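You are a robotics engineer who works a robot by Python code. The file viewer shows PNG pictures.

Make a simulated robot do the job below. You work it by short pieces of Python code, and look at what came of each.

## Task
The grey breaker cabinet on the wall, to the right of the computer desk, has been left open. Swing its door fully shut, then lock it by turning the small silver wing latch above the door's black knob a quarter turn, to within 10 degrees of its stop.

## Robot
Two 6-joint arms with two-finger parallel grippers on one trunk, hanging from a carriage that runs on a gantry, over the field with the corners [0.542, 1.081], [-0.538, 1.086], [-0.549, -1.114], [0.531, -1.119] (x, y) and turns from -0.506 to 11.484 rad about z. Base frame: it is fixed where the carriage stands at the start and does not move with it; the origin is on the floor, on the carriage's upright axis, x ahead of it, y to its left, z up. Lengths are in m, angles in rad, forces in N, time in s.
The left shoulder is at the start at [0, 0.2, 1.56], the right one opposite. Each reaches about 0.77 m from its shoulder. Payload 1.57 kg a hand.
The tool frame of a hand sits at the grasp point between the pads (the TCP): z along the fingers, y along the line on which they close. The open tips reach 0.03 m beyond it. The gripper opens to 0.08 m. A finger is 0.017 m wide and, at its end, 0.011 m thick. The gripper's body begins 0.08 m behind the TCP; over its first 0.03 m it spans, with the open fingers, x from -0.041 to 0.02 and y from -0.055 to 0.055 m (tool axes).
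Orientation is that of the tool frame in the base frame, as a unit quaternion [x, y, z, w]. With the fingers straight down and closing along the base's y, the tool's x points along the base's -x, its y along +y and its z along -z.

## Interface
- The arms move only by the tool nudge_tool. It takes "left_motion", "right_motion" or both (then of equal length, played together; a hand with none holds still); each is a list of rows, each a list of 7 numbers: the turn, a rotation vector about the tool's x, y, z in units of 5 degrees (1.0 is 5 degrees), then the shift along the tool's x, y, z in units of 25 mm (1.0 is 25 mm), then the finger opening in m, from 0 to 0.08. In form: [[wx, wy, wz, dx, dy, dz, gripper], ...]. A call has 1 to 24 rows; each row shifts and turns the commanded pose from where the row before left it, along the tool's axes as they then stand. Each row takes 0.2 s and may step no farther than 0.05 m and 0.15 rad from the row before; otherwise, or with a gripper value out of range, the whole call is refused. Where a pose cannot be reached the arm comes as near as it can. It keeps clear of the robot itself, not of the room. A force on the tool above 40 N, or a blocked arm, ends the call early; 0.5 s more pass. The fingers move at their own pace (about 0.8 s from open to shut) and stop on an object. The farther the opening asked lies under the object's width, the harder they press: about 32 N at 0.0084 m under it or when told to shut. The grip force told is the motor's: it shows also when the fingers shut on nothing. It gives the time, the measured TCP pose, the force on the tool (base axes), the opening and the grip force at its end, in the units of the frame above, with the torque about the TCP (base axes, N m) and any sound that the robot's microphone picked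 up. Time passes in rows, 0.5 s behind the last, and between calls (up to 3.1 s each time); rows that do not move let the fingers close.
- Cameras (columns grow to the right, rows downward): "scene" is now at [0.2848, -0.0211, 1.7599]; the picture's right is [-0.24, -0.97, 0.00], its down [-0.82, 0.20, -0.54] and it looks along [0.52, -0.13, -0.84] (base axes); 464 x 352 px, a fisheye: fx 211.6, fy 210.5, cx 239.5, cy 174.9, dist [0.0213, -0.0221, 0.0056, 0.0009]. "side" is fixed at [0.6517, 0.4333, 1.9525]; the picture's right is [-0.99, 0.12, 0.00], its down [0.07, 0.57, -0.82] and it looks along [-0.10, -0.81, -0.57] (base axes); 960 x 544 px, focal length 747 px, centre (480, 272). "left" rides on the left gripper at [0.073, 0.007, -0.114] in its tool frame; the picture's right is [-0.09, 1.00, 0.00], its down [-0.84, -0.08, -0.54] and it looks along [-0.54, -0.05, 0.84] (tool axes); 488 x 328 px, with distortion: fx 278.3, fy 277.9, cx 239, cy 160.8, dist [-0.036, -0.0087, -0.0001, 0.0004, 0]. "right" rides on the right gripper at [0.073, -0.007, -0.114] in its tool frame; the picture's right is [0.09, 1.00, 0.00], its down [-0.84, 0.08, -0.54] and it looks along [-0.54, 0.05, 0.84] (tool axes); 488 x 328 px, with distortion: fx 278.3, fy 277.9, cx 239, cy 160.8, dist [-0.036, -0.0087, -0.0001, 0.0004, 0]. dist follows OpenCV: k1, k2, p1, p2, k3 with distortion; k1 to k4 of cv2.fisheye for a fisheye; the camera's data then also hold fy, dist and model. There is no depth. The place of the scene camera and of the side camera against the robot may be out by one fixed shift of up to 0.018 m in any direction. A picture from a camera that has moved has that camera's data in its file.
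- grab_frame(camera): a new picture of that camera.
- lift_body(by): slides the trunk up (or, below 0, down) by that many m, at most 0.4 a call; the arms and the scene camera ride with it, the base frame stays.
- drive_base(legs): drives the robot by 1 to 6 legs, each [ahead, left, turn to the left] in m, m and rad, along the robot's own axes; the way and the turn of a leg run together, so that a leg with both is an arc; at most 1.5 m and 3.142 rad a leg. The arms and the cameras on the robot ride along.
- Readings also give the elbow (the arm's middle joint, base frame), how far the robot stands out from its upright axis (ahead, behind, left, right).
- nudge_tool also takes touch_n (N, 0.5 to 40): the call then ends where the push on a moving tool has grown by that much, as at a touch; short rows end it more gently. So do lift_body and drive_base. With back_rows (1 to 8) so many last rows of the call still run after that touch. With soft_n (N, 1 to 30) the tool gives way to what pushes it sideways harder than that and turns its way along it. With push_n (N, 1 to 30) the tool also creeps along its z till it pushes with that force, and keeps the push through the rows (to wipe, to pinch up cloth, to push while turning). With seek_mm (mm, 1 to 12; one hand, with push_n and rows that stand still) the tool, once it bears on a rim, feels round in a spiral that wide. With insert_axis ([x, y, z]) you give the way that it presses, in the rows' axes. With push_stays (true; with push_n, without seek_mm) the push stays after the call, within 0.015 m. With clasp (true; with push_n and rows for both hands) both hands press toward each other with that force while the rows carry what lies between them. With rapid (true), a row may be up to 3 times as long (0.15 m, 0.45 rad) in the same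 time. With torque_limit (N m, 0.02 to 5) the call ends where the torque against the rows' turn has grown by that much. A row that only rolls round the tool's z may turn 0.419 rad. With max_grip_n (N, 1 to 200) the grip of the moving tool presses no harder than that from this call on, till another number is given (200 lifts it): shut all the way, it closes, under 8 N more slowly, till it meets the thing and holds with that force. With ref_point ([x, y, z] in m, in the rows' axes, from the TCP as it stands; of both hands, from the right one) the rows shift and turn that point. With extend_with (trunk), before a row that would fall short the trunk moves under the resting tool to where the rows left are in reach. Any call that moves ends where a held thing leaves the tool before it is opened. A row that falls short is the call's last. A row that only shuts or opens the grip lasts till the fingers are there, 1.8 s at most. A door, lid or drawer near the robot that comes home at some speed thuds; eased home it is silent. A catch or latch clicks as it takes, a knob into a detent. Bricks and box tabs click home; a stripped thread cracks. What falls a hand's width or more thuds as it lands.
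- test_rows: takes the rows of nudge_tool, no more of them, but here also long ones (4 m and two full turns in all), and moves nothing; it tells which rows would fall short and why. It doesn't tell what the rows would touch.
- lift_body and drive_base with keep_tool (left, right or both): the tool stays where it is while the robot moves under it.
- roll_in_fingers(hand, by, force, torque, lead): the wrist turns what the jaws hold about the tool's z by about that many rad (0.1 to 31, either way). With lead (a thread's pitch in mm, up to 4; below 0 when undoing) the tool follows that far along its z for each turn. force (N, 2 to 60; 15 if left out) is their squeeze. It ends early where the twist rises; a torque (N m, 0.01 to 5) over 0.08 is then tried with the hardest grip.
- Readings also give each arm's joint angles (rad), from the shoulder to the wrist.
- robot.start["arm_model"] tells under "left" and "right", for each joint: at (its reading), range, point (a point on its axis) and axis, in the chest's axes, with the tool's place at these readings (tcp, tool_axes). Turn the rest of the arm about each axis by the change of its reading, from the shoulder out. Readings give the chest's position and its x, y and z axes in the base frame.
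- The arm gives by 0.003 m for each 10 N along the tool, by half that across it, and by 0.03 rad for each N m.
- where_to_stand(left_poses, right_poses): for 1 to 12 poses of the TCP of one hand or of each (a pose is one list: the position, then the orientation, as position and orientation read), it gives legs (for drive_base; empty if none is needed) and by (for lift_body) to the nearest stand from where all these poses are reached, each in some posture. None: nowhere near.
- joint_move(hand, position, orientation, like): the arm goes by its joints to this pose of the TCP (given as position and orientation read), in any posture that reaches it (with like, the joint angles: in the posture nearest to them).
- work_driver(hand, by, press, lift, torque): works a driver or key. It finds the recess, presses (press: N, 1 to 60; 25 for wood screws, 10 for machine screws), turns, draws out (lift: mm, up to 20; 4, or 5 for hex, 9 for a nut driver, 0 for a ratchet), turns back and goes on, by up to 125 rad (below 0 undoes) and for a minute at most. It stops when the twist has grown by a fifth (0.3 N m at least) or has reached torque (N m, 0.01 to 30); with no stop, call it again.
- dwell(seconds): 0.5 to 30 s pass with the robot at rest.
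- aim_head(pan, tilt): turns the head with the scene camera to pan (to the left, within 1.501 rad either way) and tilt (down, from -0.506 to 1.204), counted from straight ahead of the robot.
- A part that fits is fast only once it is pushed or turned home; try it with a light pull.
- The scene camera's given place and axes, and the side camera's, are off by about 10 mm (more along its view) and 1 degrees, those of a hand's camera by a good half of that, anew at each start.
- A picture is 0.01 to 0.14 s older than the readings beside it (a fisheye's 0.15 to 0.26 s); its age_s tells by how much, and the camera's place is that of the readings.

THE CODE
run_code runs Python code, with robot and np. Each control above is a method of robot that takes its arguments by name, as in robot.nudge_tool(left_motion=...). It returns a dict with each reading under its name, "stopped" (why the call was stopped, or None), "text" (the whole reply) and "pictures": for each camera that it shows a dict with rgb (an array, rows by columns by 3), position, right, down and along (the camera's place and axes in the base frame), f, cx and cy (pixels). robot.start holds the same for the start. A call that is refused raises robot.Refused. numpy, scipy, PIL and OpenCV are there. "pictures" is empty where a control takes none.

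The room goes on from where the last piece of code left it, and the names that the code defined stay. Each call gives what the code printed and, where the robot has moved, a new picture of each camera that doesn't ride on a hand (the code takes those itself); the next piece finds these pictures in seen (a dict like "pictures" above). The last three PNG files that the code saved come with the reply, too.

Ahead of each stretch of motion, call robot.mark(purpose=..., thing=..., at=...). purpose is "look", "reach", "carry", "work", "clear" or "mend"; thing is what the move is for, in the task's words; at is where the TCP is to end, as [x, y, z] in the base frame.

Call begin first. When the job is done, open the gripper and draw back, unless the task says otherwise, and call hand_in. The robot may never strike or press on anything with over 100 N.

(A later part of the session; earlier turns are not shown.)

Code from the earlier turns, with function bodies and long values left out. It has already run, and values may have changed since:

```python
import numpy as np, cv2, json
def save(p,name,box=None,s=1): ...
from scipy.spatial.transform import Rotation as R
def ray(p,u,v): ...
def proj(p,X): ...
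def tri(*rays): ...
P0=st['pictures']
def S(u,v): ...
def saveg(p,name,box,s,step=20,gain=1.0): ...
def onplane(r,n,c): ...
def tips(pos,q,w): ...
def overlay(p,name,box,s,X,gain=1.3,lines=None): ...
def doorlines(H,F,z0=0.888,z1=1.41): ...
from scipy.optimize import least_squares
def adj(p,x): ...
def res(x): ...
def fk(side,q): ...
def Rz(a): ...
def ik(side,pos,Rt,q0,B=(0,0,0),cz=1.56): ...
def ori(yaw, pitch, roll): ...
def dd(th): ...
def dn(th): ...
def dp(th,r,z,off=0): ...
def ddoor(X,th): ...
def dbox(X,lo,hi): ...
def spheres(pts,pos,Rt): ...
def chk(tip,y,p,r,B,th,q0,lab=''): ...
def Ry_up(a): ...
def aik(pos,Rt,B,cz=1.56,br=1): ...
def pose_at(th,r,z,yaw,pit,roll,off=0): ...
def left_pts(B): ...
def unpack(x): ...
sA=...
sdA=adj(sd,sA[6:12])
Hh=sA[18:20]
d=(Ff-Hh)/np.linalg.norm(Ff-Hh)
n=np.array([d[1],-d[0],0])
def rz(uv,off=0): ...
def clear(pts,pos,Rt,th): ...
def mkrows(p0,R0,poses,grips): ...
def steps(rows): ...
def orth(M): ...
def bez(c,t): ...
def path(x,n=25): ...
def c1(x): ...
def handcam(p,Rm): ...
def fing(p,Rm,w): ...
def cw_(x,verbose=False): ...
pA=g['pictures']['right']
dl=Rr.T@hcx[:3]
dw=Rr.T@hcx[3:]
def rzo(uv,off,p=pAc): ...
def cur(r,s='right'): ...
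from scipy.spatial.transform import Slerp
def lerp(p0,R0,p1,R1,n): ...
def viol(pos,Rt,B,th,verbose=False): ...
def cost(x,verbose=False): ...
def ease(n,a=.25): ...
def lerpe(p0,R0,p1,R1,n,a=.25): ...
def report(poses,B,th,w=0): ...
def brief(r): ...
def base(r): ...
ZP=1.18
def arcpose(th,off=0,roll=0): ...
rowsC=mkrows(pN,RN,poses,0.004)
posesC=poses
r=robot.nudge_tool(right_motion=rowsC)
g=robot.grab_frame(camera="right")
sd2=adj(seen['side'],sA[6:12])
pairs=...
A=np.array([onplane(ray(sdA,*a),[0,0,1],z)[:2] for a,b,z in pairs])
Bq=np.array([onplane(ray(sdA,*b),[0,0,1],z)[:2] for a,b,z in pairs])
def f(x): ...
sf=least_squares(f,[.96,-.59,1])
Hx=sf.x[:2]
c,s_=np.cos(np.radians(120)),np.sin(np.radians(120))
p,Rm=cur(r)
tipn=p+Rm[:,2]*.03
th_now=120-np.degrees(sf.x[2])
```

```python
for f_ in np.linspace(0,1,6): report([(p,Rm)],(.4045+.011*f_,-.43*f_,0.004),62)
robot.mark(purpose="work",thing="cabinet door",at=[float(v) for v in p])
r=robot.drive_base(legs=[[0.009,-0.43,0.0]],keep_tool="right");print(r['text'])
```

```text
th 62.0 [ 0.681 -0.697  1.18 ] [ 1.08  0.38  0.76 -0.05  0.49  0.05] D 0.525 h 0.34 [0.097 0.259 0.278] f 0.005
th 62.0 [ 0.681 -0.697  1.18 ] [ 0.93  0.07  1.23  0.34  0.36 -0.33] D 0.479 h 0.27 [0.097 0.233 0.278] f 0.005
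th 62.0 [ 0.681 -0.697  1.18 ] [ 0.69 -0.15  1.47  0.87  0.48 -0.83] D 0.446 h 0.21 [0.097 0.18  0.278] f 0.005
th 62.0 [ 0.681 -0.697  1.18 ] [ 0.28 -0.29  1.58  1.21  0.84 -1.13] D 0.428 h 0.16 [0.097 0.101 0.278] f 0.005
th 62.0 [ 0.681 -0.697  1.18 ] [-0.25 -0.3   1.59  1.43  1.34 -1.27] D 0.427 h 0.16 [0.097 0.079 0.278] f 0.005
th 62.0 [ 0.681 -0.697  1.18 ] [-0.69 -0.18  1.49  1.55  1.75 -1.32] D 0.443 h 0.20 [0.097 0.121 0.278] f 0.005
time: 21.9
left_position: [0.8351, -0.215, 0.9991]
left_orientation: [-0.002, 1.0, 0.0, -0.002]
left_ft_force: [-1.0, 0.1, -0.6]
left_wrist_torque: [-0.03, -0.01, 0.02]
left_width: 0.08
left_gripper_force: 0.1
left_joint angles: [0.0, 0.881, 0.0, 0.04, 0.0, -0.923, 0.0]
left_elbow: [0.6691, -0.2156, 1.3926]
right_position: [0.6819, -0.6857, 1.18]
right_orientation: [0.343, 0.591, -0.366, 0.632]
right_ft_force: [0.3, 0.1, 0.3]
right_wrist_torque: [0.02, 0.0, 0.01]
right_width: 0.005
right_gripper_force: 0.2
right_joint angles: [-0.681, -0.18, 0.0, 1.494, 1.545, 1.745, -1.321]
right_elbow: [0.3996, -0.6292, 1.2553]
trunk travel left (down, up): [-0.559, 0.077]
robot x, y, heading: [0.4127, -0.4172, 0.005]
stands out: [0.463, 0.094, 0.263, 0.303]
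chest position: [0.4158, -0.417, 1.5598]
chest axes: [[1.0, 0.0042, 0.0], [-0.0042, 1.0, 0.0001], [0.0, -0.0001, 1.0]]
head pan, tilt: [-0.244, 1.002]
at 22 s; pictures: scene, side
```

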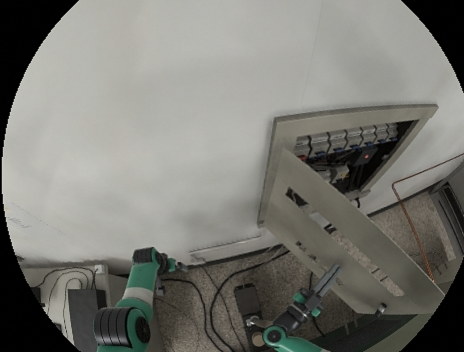

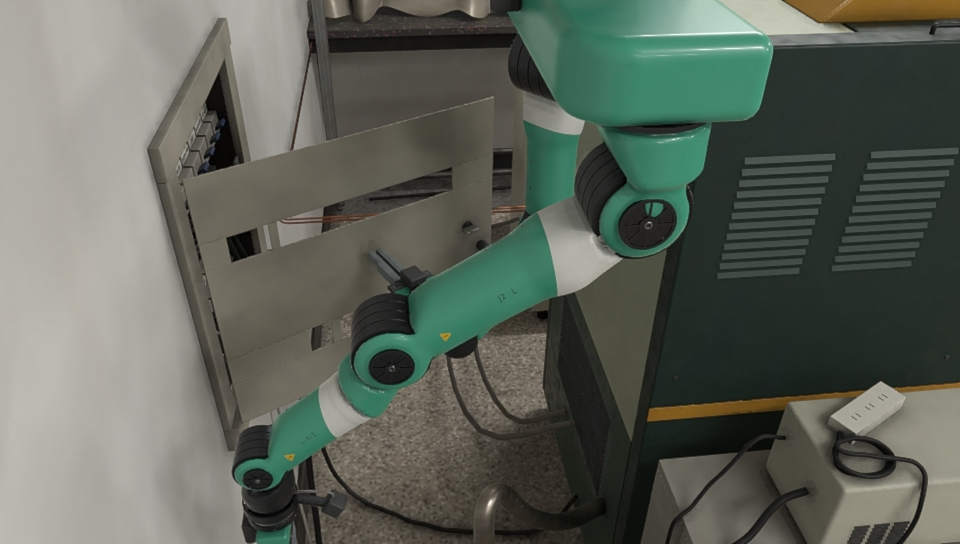

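```python
Bn=base(r);pN,RN=cur(r);tip0=pN+RN[:,2]*.03
H=np.array([.967,-.585]);v=tip0[:2]-H;r0=np.linalg.norm(v);a0=np.degrees(np.arctan2(-v[0],-v[1]));print(r0,a0)
def arc2(th):
    f_=(a0-th)/a0
    return pose_at(th,r0,ZP,-60+31*f_,-4+3*f_,0)
poses=[];ths=[]
dth=np.array([1.5,2,2.4,3.2,4.2,4.8,5,5,5,5,4.8,4.4,3.8,3.2,2.4,1.6]);dth*=(a0-5.5)/dth.sum()
for th in a0-np.cumsum(dth): poses.append(arc2(th));ths.append(th)
posesD=poses
ext=[arc2(t) for t in(3,0,-3)]
report(poses+ext,Bn,ths+[3,0,-3],.005)
rowsD=mkrows(pN,RN,poses,0.004);print(len(rowsD),steps(rowsD));print(robot.test_rows(right_motion=mkrows(pN,RN,poses+ext,0.004))['text'])
```

```text
0.29844465501758893 64.88371369892508
th 63.4 [ 0.685 -0.693  1.178] [-0.64 -0.19  1.5   1.53  1.7  -1.31] D 0.442 h 0.19 [0.09  0.116 0.276] f 0.001
th 61.3 [ 0.689 -0.703  1.178] [-0.59 -0.21  1.52  1.52  1.63 -1.31] D 0.439 h 0.19 [0.09  0.111 0.273] f 0.000
th 58.9 [ 0.695 -0.714  1.178] [-0.52 -0.23  1.54  1.5   1.54 -1.3 ] D 0.436 h 0.18 [0.091 0.105 0.269] f 0.000
th 55.6 [ 0.704 -0.729  1.178] [-0.42 -0.25  1.55  1.46  1.42 -1.29] D 0.433 h 0.18 [0.092 0.098 0.263] f 0.000
th 51.3 [ 0.716 -0.747  1.178] [-0.29 -0.26  1.56  1.42  1.26 -1.27] D 0.431 h 0.17 [0.091 0.094 0.254] f 0.000
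th 46.4 [ 0.732 -0.767  1.178] [-0.13 -0.25  1.56  1.36  1.07 -1.24] D 0.432 h 0.18 [0.089 0.094 0.243] f 0.001
th 41.4 [ 0.75  -0.786  1.178] [ 0.01 -0.22  1.55  1.29  0.89 -1.2 ] D 0.434 h 0.19 [0.087 0.102 0.229] f 0.001
th 36.3 [ 0.77  -0.804  1.179] [ 0.13 -0.18  1.51  1.22  0.74 -1.16] D 0.440 h 0.20 [0.084 0.116 0.213] f 0.001
th 31.2 [ 0.791 -0.82   1.179] [ 0.22 -0.12  1.46  1.14  0.61 -1.09] D 0.447 h 0.22 [0.082 0.133 0.196] f 0.002
th 26.1 [ 0.813 -0.833  1.179] [ 0.29 -0.06  1.4   1.05  0.51 -1.01] D 0.457 h 0.24 [0.079 0.137 0.177] f 0.002
th 21.2 [ 0.836 -0.844  1.179] [ 0.34  0.02  1.32  0.94  0.43 -0.9 ] D 0.467 h 0.26 [0.075 0.137 0.158] f 0.003
th 16.7 [ 0.857 -0.853  1.179] [ 0.37  0.09  1.24  0.81  0.39 -0.78] D 0.478 h 0.28 [0.072 0.137 0.14 ] f 0.003
th 12.8 [ 0.876 -0.859  1.179] [ 0.39  0.15  1.16  0.68  0.36 -0.65] D 0.488 h 0.30 [0.07  0.137 0.124] f 0.003
th 9.6 [ 0.892 -0.863  1.179] [ 0.4   0.21  1.08  0.56  0.36 -0.53] D 0.497 h 0.31 [0.067 0.137 0.11 ] f 0.003
th 7.1 [ 0.905 -0.865  1.179] [ 0.41  0.26  1.01  0.47  0.36 -0.45] D 0.504 h 0.32 [0.065 0.137 0.099] f 0.004
th 5.5 [ 0.913 -0.866  1.179] [ 0.41  0.29  0.96  0.41  0.37 -0.39] D 0.509 h 0.33 [0.064 0.137 0.092] f 0.004
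th 3.0 [ 0.926 -0.868  1.179] [ 0.42  0.34  0.88  0.32  0.38 -0.3 ] D 0.516 h 0.34 [0.062 0.137 0.081] f 0.004
th 0.0 [ 0.941 -0.869  1.179] [ 0.42  0.42  0.76  0.23  0.42 -0.21] D 0.525 h 0.36 [0.059 0.137 0.067] f 0.004
th -3.0 [ 0.956 -0.869  1.18 ] [ 0.42  0.5   0.61  0.15  0.48 -0.13] D 0.534 h 0.37 [0.057 0.137 0.054] f 0.004
16 (np.float64(0.042667385911978106), np.float64(0.02640907835337073))
every row is in reach
at 22 s; pictures: scene, side
```

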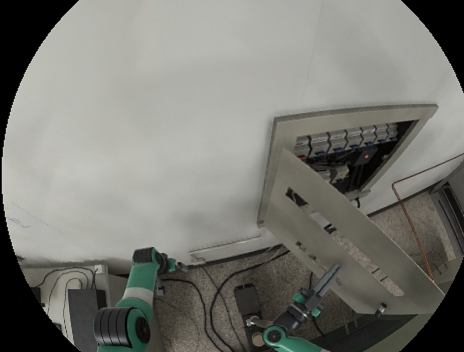

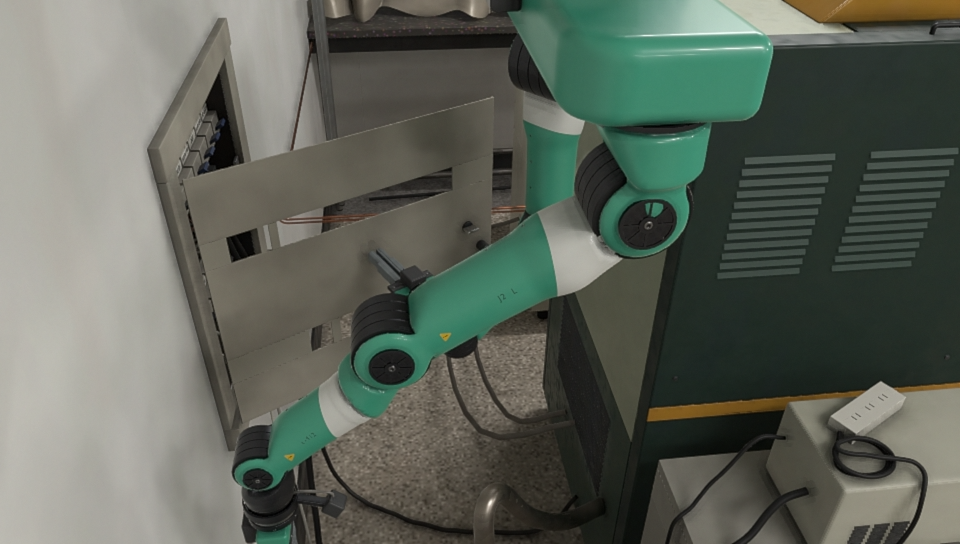

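```python
robot.mark(purpose="work",thing="cabinet door",at=[float(v) for v in arc2(0)[0]])
r=robot.nudge_tool(right_motion=rowsD);print(r['text'])
g=robot.grab_frame(camera="right");save(g['pictures']['right'],'a.png',None,2)
g=robot.grab_frame(camera="side");saveg(g['pictures']['side'],'b.png',(140,0,340,260),4,20,1.3)
```

```text
time: 25.6
left_position: [0.8351, -0.2151, 0.9991]
left_orientation: [-0.002, 1.0, 0.0, -0.001]
left_ft_force: [0.0, -0.3, -0.6]
left_wrist_torque: [-0.02, -0.02, 0.03]
left_width: 0.08
left_gripper_force: 0.0
left_joint angles: [0.0, 0.881, 0.0, 0.04, 0.0, -0.923, 0.0]
left_elbow: [0.6691, -0.2156, 1.3926]
right_position: [0.9109, -0.8659, 1.1796]
right_orientation: [0.188, 0.673, -0.197, 0.687]
right_ft_force: [0.5, 0.0, -0.2]
right_wrist_torque: [0.0, 0.01, 0.03]
right_width: 0.005
right_gripper_force: 0.0
right_joint angles: [0.414, 0.286, 0.0, 0.974, 0.405, 0.36, -0.391]
right_elbow: [0.529, -0.6626, 1.2796]
right joints allow a turn about the tool's z of: [3.316, -2.618]
trunk travel left (down, up): [-0.559, 0.077]
robot x, y, heading: [0.4127, -0.4172, 0.005]
stands out: [0.527, 0.094, 0.263, 0.479]
chest position: [0.4158, -0.4171, 1.5598]
chest axes: [[1.0, 0.0042, 0.0], [-0.0042, 1.0, 0.0], [0.0, 0.0, 1.0]]
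head pan, tilt: [-0.244, 1.002]
at 26 s; pictures: scene, side, a.png, b.png
```

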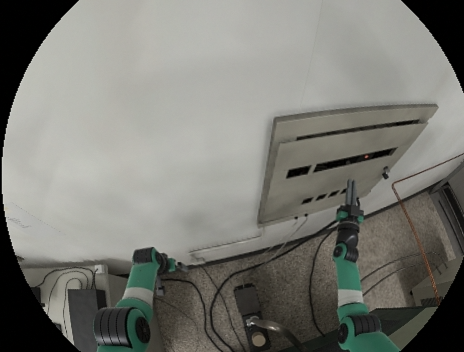

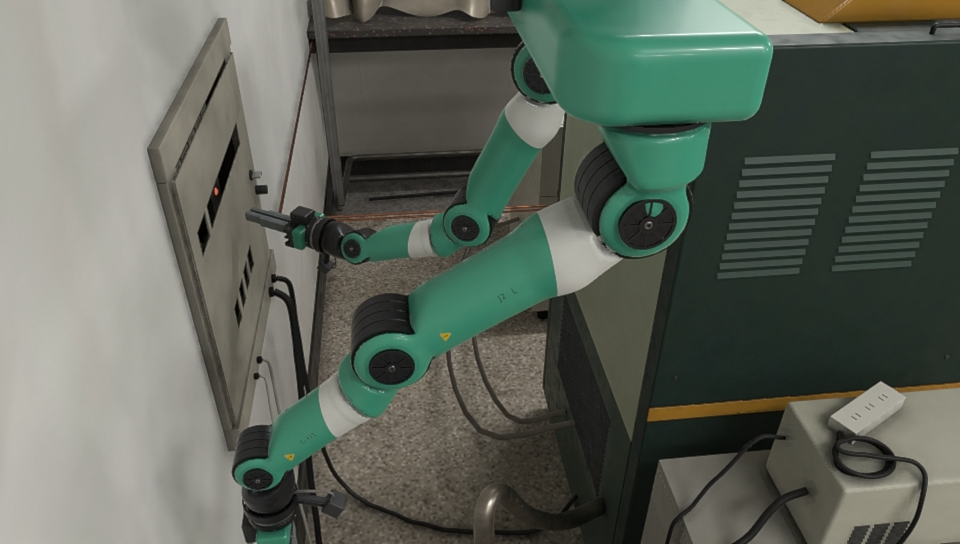

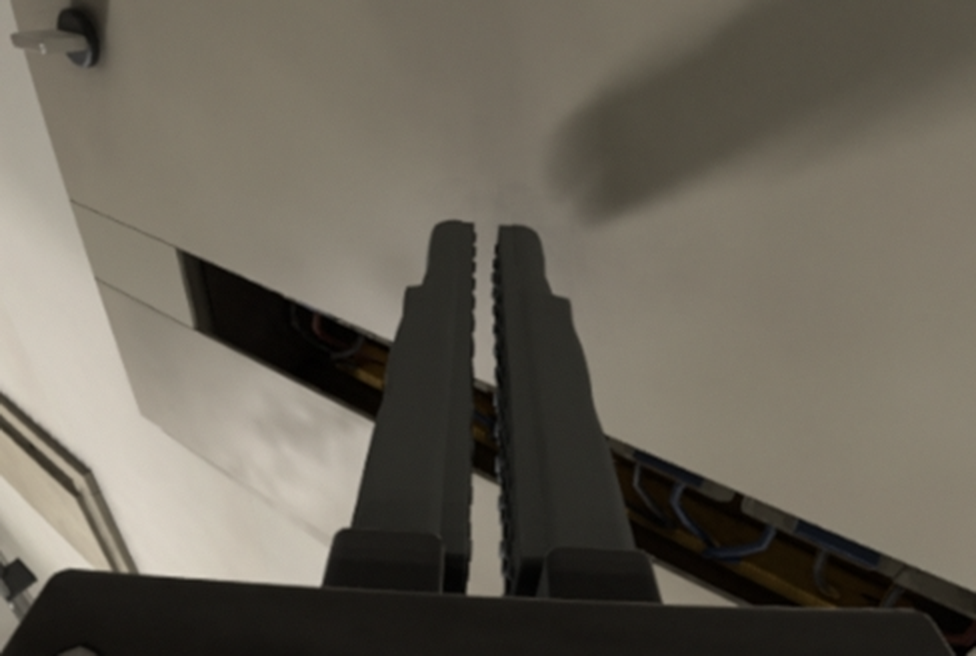

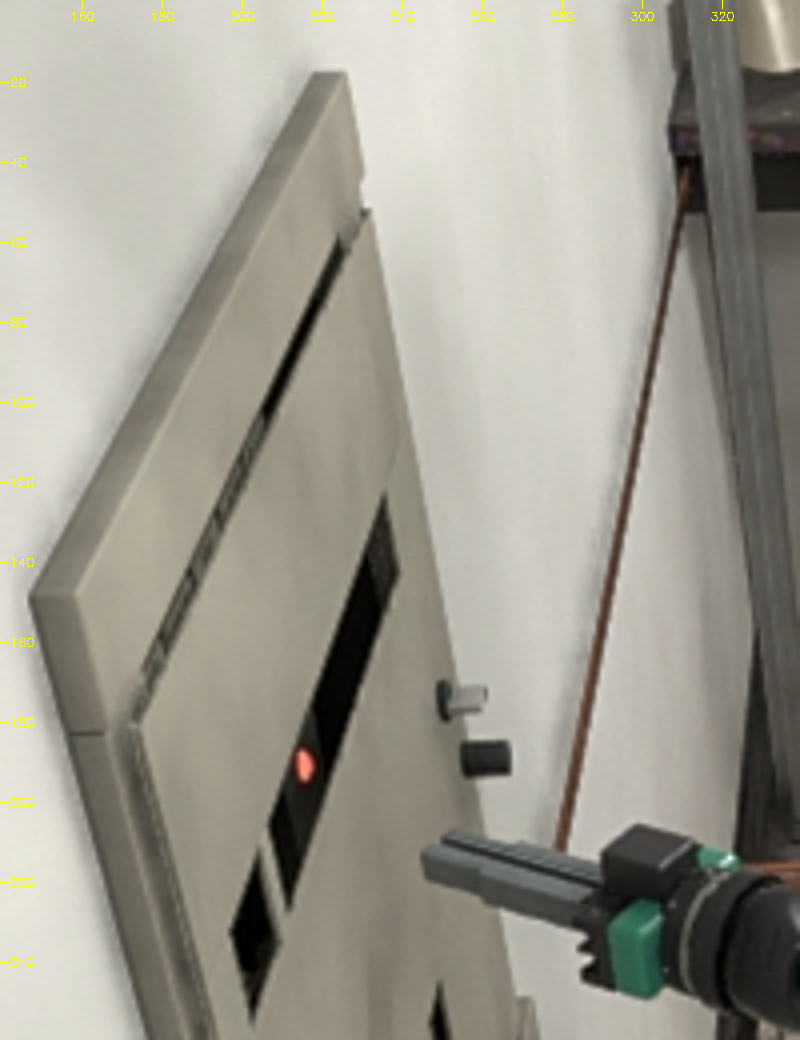

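```python
pD=robot.grab_frame(camera="right")['pictures']['right'];pD_pose=cur(r)
for uv,z in[((232,52.3),1.412),((173.5,181),1.412),((250.5,174.3),1.148),((235.5,122.5),1.296),((256,189),1.095)]:
    print(onplane(ray(sdA,*uv),[0,0,1],z))
for uv,z in[((226,18),1.4814),((158.5,148),1.4814),((229.5,43),1.43)]: print('frame',onplane(ray(sdA,*uv),[0,0,1],z))
def hadj(p,Rm): return adj(p,np.r_[Rm@dl,Rm@dw])
pDc=hadj(pD,pD_pose[1])
print('latch',tri(ray(sdA,250.5,174.3),ray(pDc,41,19)))
print('slot corner',tri(ray(sdA,239,142),ray(pDc,88,123.5)))
print('door corner',tri(ray(sdA,232,52.3),ray(pDc,70,207)))
print(proj(sdA,pD_pose[0]+pD_pose[1][:,2]*.03))
```

```text
[ 0.9811 -1.1676  1.412 ]
[ 0.9811 -0.5928  1.412 ]
[ 0.9804 -1.123   1.148 ]
[ 0.9802 -1.0708  1.296 ]
[ 0.9801 -1.1513  1.095 ]
frame [ 0.9818 -1.1737  1.4814]
frame [ 0.9791 -0.5589  1.4814]
frame [ 0.9839 -1.173   1.43  ]
latch (array([ 0.9702, -1.1193,  1.1552]), [0.0099, 0.0099])
slot corner (array([ 0.9723, -1.0785,  1.253 ]), [0.0105, 0.0105])
door corner (array([ 0.9659, -1.1621,  1.417 ]), [0.014, 0.014])
[[254.5863 215.2913]]
at 26 s; pictures: none, as the robot has not moved
```

```python
pN,RN=cur(r)
xs=np.cumsum([.005]*4+[.003]+[.002]*14)
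rows=mkrows(pN,RN,[(pN+[x,0,0],RN) for x in xs],0.004)
r=robot.nudge_tool(right_motion=rows,touch_n=5);print(r['text'])
p,Rm=cur(r);print('tip corners x',tips(p,r['right_orientation'],.005)[:,0].max())
g=robot.grab_frame(camera="right");pE=g['pictures']['right'];pE_pose=cur(r);save(pE,'a.png',None,2)
g=robot.grab_frame(camera="side");sE=g['pictures']['side'];saveg(sE,'b.png',(140,0,340,260),4,20,1.3)
```

```text
time: 28.5
left_position: [0.8346, -0.2151, 0.9989]
left_orientation: [-0.002, 1.0, 0.0, -0.002]
left_ft_force: [0.6, -0.5, 1.3]
left_wrist_torque: [0.03, 0.01, 0.0]
left_width: 0.08
left_gripper_force: 0.2
left_joint angles: [0.0, 0.88, 0.0, 0.04, 0.0, -0.923, 0.0]
left_elbow: [0.6691, -0.2156, 1.3926]
right_position: [0.9359, -0.8665, 1.1788]
right_orientation: [0.188, 0.673, -0.196, 0.687]
right_ft_force: [-4.0, 0.8, 1.6]
right_wrist_torque: [-0.02, -0.01, -0.01]
right_width: 0.0047
right_gripper_force: 0.1
right_joint angles: [0.387, 0.401, 0.0, 0.778, 0.394, 0.443, -0.368]
right_elbow: [0.556, -0.6733, 1.2932]
right joints allow a turn about the tool's z of: [3.316, -2.618]
trunk travel left (down, up): [-0.56, 0.076]
robot x, y, heading: [0.4127, -0.4172, 0.005]
stands out: [0.552, 0.094, 0.263, 0.479]
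chest position: [0.4156, -0.4171, 1.5598]
chest axes: [[1.0, 0.0042, -0.0004], [-0.0042, 1.0, 0.0], [0.0004, 0.0, 1.0]]
head pan, tilt: [-0.244, 1.002]
stopped in row 8 (right hand): the force on the tool changed by as much as was asked; the commanded pose now lies on the row's line, as far along as the tool got
tip corners x 0.9686616261022292
at 28 s; pictures: scene, side, a.png, b.png
```

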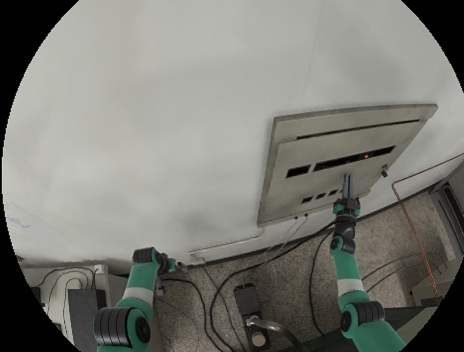

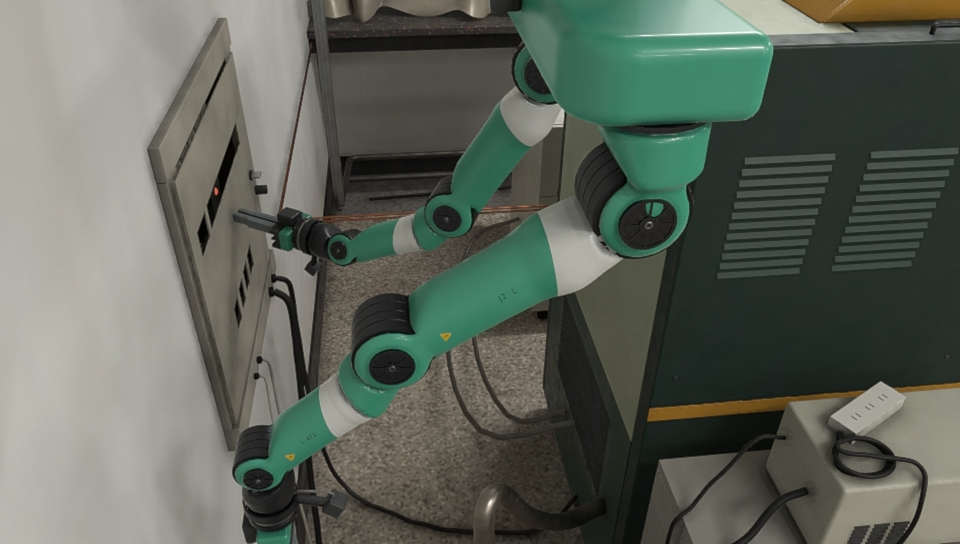

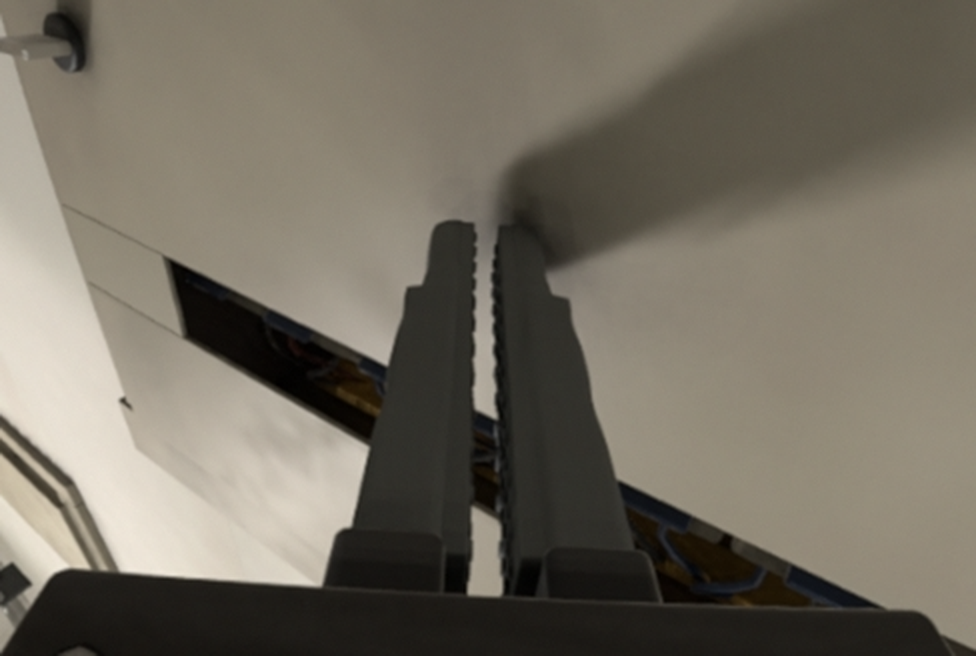

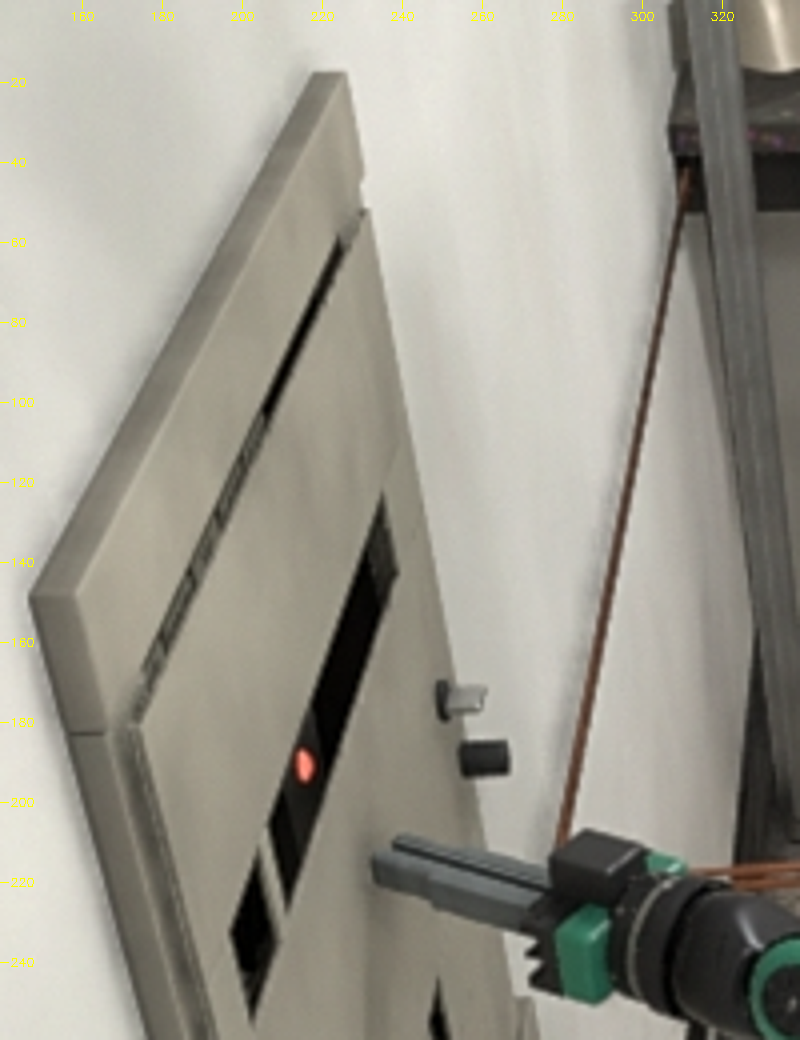

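```python
Bn=base(r);pN,RN=cur(r);H=np.array([.967,-.585])
RL=ori(0,0,-90);pP=np.array([.872,-.775,1.152])
sl=Slerp([0,1],R.from_matrix([RN,RL]));ts=ease(14,.2);poses=[]
for t in ts:
    fx_=1-(1-t)**3;fr=np.clip((t-.04)/.96,0,1)
    poses.append((pN+(pP-pN)*[fx_,fr,fr],sl(fr).as_matrix()))
report(poses,Bn,0,.03)
gr=[0.004]+[0.03]*13
rowsE=mkrows(pN,RN,poses,gr);print(steps(rowsE));print(robot.test_rows(right_motion=rowsE)['text'])
report([(np.array([x,-1.11,1.152]),ori(0,0,ro)) for x in(.88,.93) for ro in(-90,0)],(.425,-.755,0),0,.03)
```

```text
th 0.0 [ 0.931 -0.866  1.179] [ 0.39  0.37  0.83  0.4   0.42 -0.38] D 0.520 h 0.35 [0.066 0.136 0.074] f 0.000
th 0.0 [ 0.921 -0.862  1.178] [ 0.41  0.33  0.87  0.31  0.43 -0.36] D 0.517 h 0.34 [0.077 0.136 0.085] f 0.009
th 0.0 [ 0.909 -0.854  1.175] [ 0.43  0.29  0.9   0.14  0.46 -0.34] D 0.514 h 0.32 [0.092 0.136 0.1  ] f 0.022
th 0.0 [ 0.899 -0.847  1.173] [ 0.45  0.25  0.92 -0.02  0.5  -0.33] D 0.513 h 0.31 [0.105 0.136 0.113] f 0.032
th 0.0 [ 0.891 -0.839  1.171] [ 0.48  0.22  0.93 -0.16  0.54 -0.33] D 0.512 h 0.30 [0.116 0.136 0.124] f 0.040
th 0.0 [ 0.885 -0.831  1.168] [ 0.5   0.2   0.93 -0.3   0.58 -0.35] D 0.511 h 0.29 [0.126 0.136 0.134] f 0.047
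th 0.0 [ 0.88  -0.823  1.166] [ 0.53  0.19  0.94 -0.42  0.61 -0.38] D 0.511 h 0.29 [0.133 0.136 0.141] f 0.052
th 0.0 [ 0.877 -0.815  1.164] [ 0.55  0.18  0.95 -0.54  0.64 -0.41] D 0.510 h 0.28 [0.14  0.136 0.148] f 0.056
th 0.0 [ 0.874 -0.807  1.161] [ 0.57  0.17  0.97 -0.65  0.67 -0.45] D 0.508 h 0.28 [0.145 0.136 0.153] f 0.059
th 0.0 [ 0.873 -0.799  1.159] [ 0.58  0.16  0.99 -0.76  0.68 -0.48] D 0.506 h 0.28 [0.149 0.136 0.157] f 0.062
th 0.0 [ 0.872 -0.791  1.157] [ 0.6   0.14  1.02 -0.88  0.69 -0.52] D 0.503 h 0.28 [0.153 0.136 0.161] f 0.063
th 0.0 [ 0.872 -0.783  1.154] [ 0.6   0.13  1.06 -0.99  0.69 -0.55] D 0.499 h 0.28 [0.155 0.136 0.163] f 0.064
th 0.0 [ 0.872 -0.778  1.153] [ 0.61  0.13  1.09 -1.07  0.69 -0.56] D 0.496 h 0.28 [0.156 0.136 0.164] f 0.065
th 0.0 [ 0.872 -0.775  1.152] [ 0.61  0.12  1.1  -1.11  0.68 -0.57] D 0.495 h 0.28 [0.157 0.136 0.165] f 0.065
(np.float64(0.14210124299549112), np.float64(0.014413786542894665))
every row is in reach
th 0.0 [ 0.88  -1.11   1.152] [ 0.59  0.11  1.11 -1.11  0.68 -0.57] D 0.493 h 0.28 [0.149 0.145 0.157] f 0.057
th 0.0 [ 0.88  -1.11   1.152] [ 0.59  0.11  1.11 -1.11  0.68  1.  ] D 0.493 h 0.28 [0.149 0.145 0.157] f 0.057
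th 0.0 [ 0.93  -1.11   1.152] [ 0.51  0.3   0.85 -0.93  0.65 -0.75] D 0.519 h 0.32 [0.099 0.145 0.107] f 0.007
th 0.0 [ 0.93  -1.11   1.152] [ 0.51  0.3   0.85 -0.93  0.65  0.82] D 0.519 h 0.32 [0.099 0.145 0.107] f 0.007
at 28 s; pictures: scene, side
```

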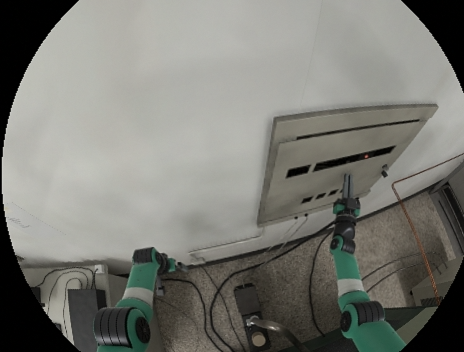

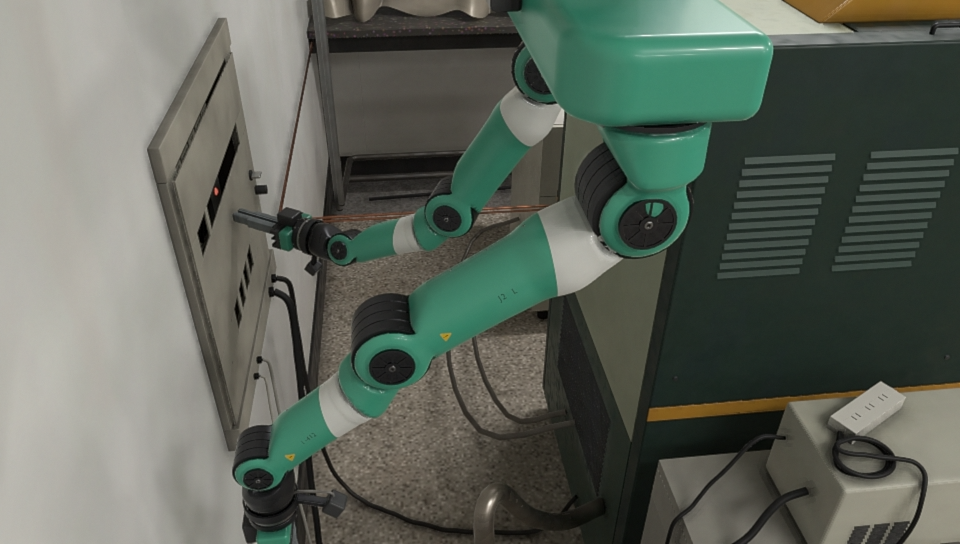

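```python
pEc=hadj(pE,pE_pose[1])
print(onplane(ray(pDc,41,19),[1,0,0],.965),onplane(ray(pEc,32,21),[1,0,0],.965),onplane(ray(pE,32,21),[1,0,0],.965))
print(tri(ray(pDc,88,123.5),ray(pEc,82,128)))
s_=robot.grab_frame(camera="scene")['pictures']['scene'];s_c=adj(s_,sA[:6]);saveg(s_,'a.png',(330,90,450,220),8,10,1.4)
print(proj(s_c,[[.965,-1.10,1.15],[.965,-1.12,1.15],pN+RN[:,2]*.03]))
```

```text
[ 0.965  -1.1299  1.1598] [ 0.965  -1.0974  1.1541] [ 0.965  -1.0953  1.1489]
(array([ 1.2134, -1.5269,  1.5033]), [0.0026, 0.0026])
[[384.3291 168.7452]
 [387.3825 167.8183]
 [347.9558 176.972 ]]
at 28 s; pictures: a.png
```

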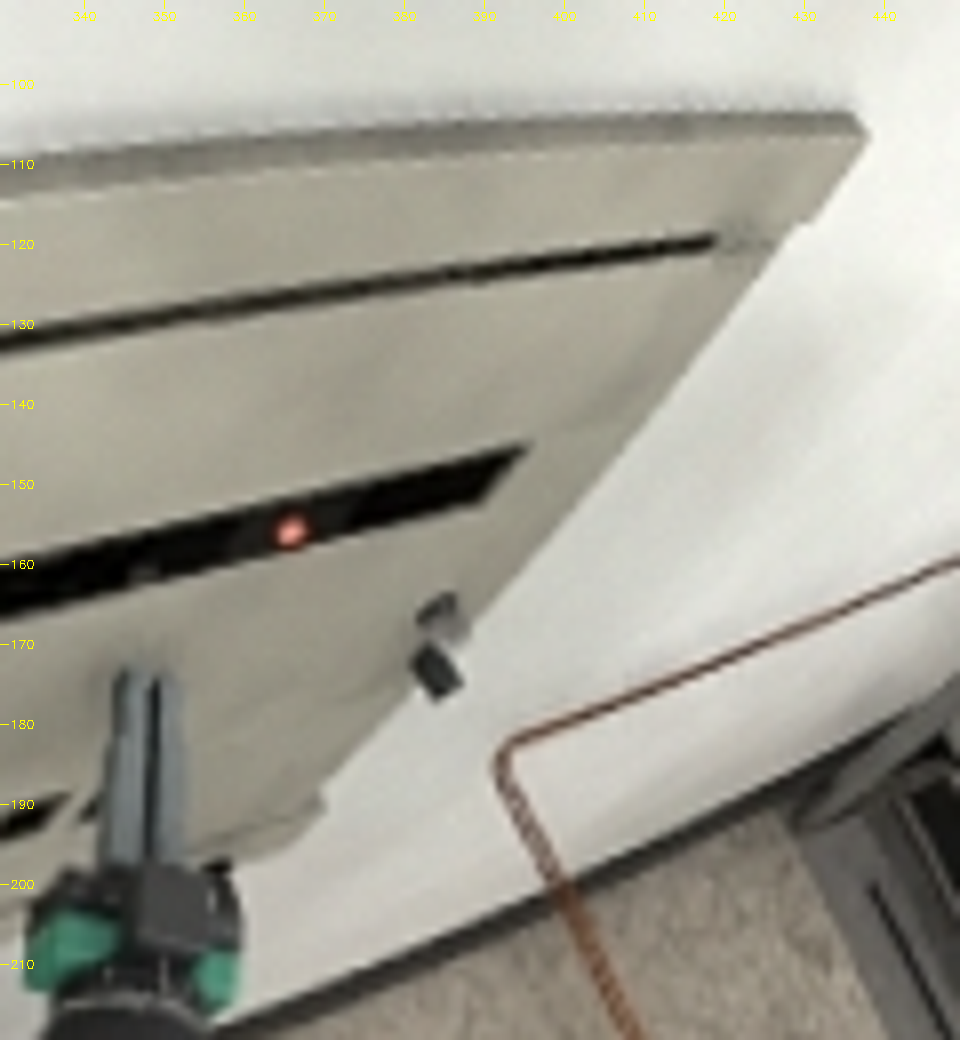

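```python
saveg(pD,'a.png',(0,0,160,240),4,20,1.3);saveg(pE,'b.png',(0,0,160,240),4,20,1.3)
print(pD['position'],pE['position'])
```

```text
[ 0.8132 -0.8125  1.1041] [ 0.8365 -0.8119  1.1022]
at 28 s; pictures: a.png, b.png
```

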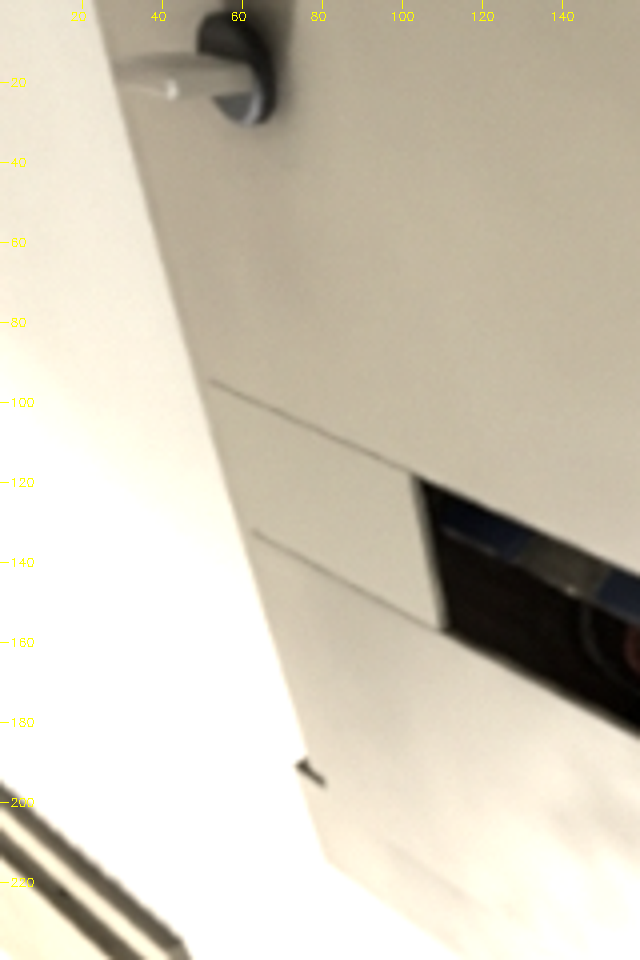

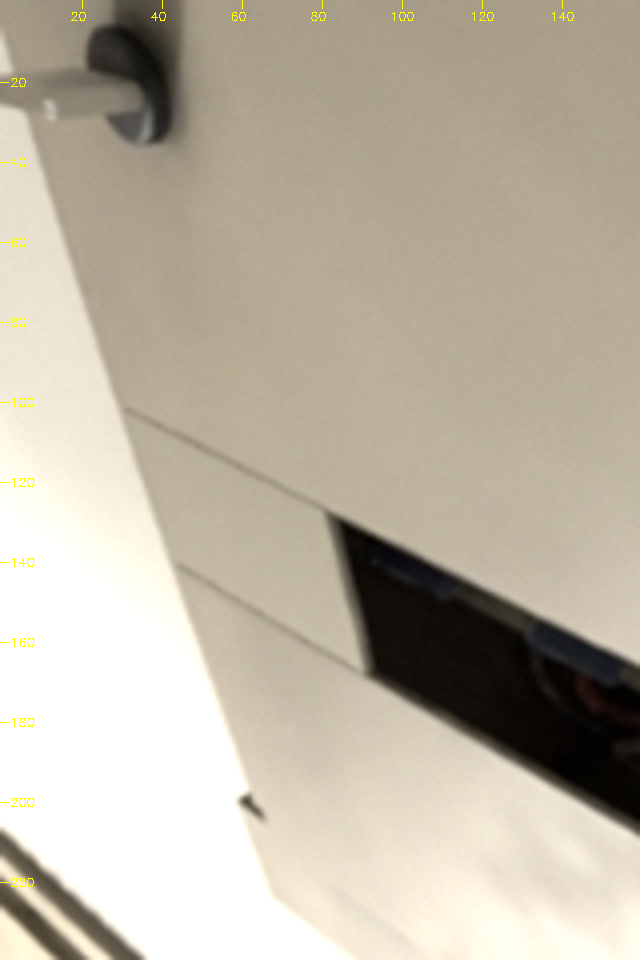

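```python
print(onplane(ray(pDc,58,17),[1,0,0],.965))
robot.mark(purpose="reach",thing="silver wing latch",at=[0.88,-1.10,1.152])
r=robot.nudge_tool(right_motion=rowsE);brief(r)
p,Rm=cur(r)
pF=robot.grab_frame(camera="right")['pictures']['right'];pF_pose=cur(r)
if r['stopped'] is None and np.linalg.norm(p-pP)<.01:
    r=robot.drive_base(legs=[[0.006,-0.33,0.0]]);print(r['text'])
    pG=robot.grab_frame(camera="right")['pictures']['right'];pG_pose=cur(r);save(pG,'a.png',None,2)
    saveg(robot.grab_frame(camera="side")['pictures']['side'],'b.png',(140,0,340,260),4,20,1.3)
```

```text
[ 0.965  -1.0978  1.1543]
stopped None
time 31.8
right_position [0.8726, -0.7747, 1.1527]
right_orientation [-0.497, 0.5, -0.501, 0.502]
right_ft_force [-0.2, -0.4, 0.0]
right_wrist_torque [0.01, 0.01, 0.01]
right_width 0.0296
right_gripper_force 0.1
right_joint angles [0.604, 0.127, 0.0, 1.093, -1.096, 0.684, -0.581]
robot x, y, heading [0.4127, -0.4172, 0.005]
chest position [0.4158, -0.4171, 1.5598]
time: 34.1
left_position: [0.8418, -0.5398, 0.9989]
left_orientation: [-0.003, 1.0, 0.0, -0.001]
left_ft_force: [0.3, 0.0, -0.6]
left_wrist_torque: [-0.02, -0.03, -0.02]
left_width: 0.08
left_gripper_force: 0.2
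left_joint angles: [0.0, 0.881, 0.0, 0.04, 0.0, -0.923, 0.0]
left_elbow: [0.6773, -0.5417, 1.3954]
right_position: [0.8813, -1.0998, 1.1533]
right_orientation: [-0.498, 0.5, -0.5, 0.502]
right_ft_force: [1.3, 0.2, -0.1]
right_wrist_torque: [0.03, 0.0, 0.01]
right_width: 0.0296
right_gripper_force: 0.0
right_joint angles: [0.602, 0.127, 0.0, 1.093, -1.096, 0.684, -0.579]
right_elbow: [0.4844, -0.9826, 1.2645]
trunk travel left (down, up): [-0.559, 0.077]
robot x, y, heading: [0.4218, -0.741, 0.003]
stands out: [0.486, 0.094, 0.263, 0.457]
chest position: [0.4232, -0.7437, 1.5599]
chest axes: [[1.0, 0.0078, 0.0], [-0.0078, 1.0, 0.0], [0.0, 0.0, 1.0]]
head pan, tilt: [-0.244, 1.002]
at 34 s; pictures: scene, side, a.png, b.png
```

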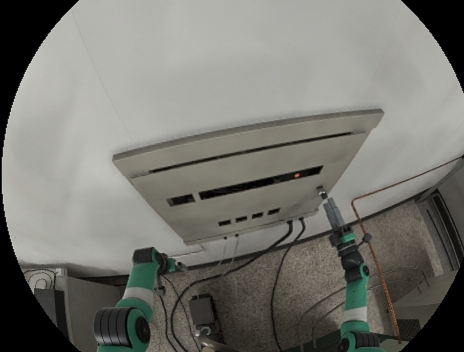

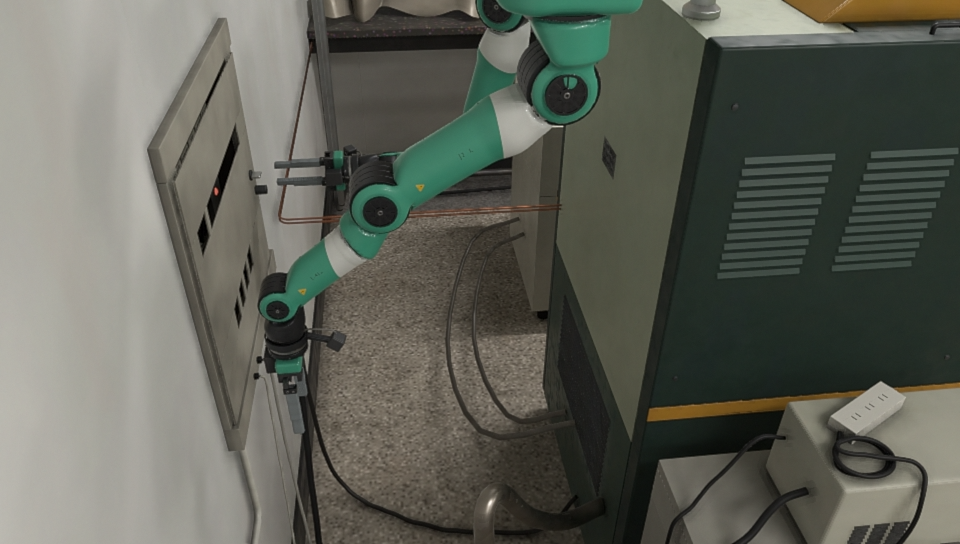

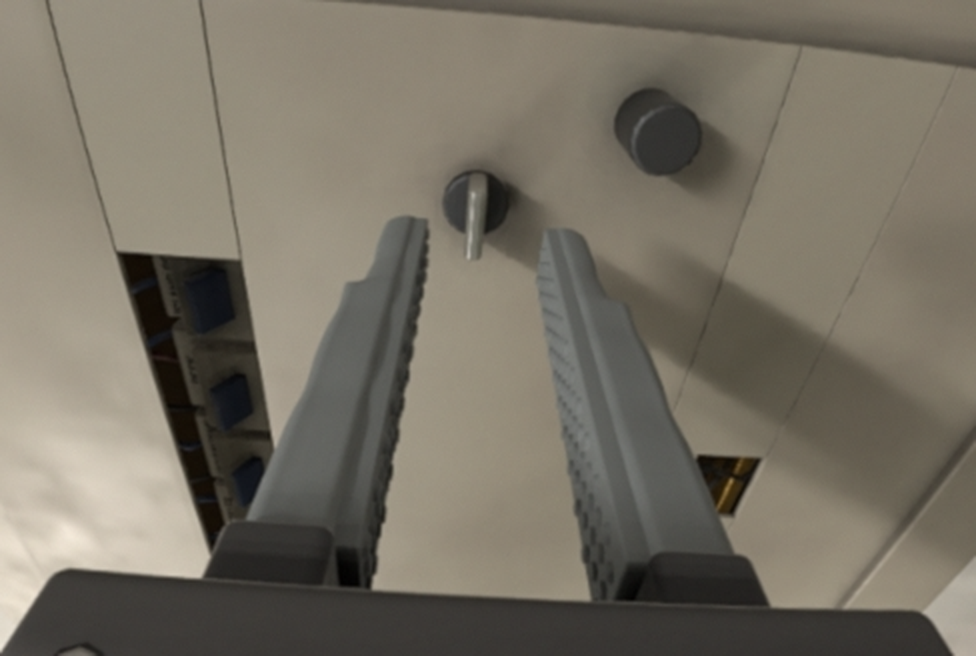

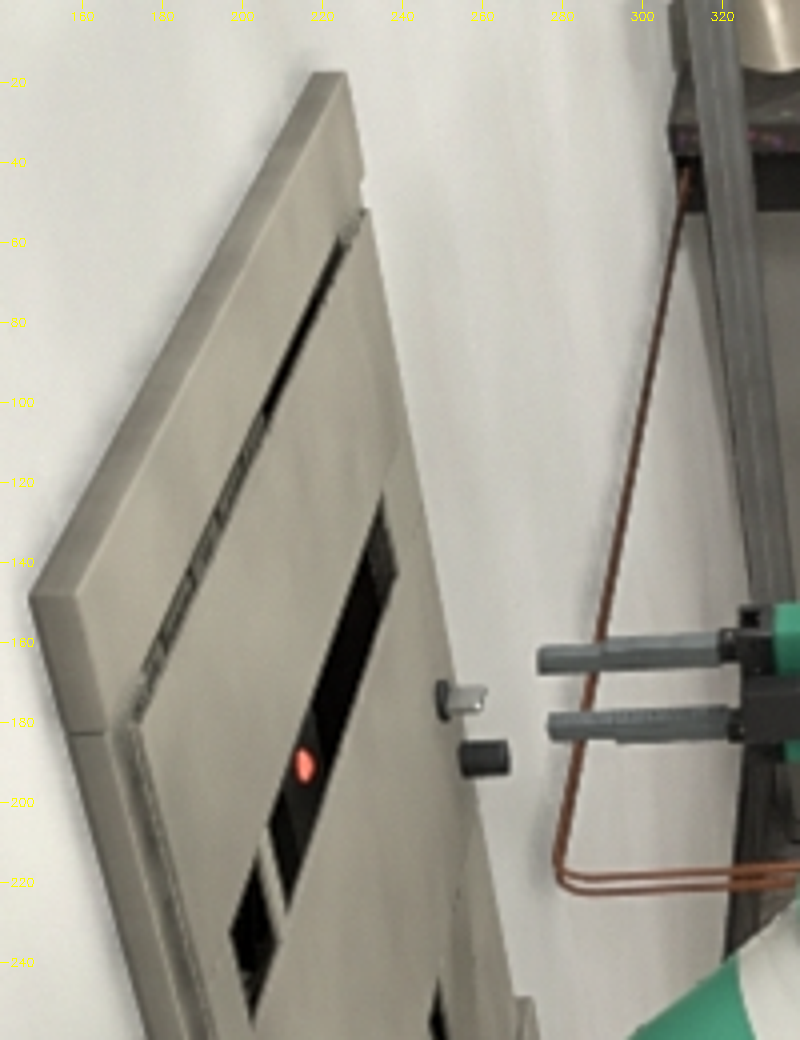

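```python
saveg(pG,'a.png',(180,70,320,180),8,10,1.4)
saveg(pA,'b.png',(130,85,360,175),5,10,2.2)
saveg(P0['right'],'c.png',(130,85,360,175),5,10,1.2)
```

```text
at 34 s; pictures: a.png, b.png, c.png
```

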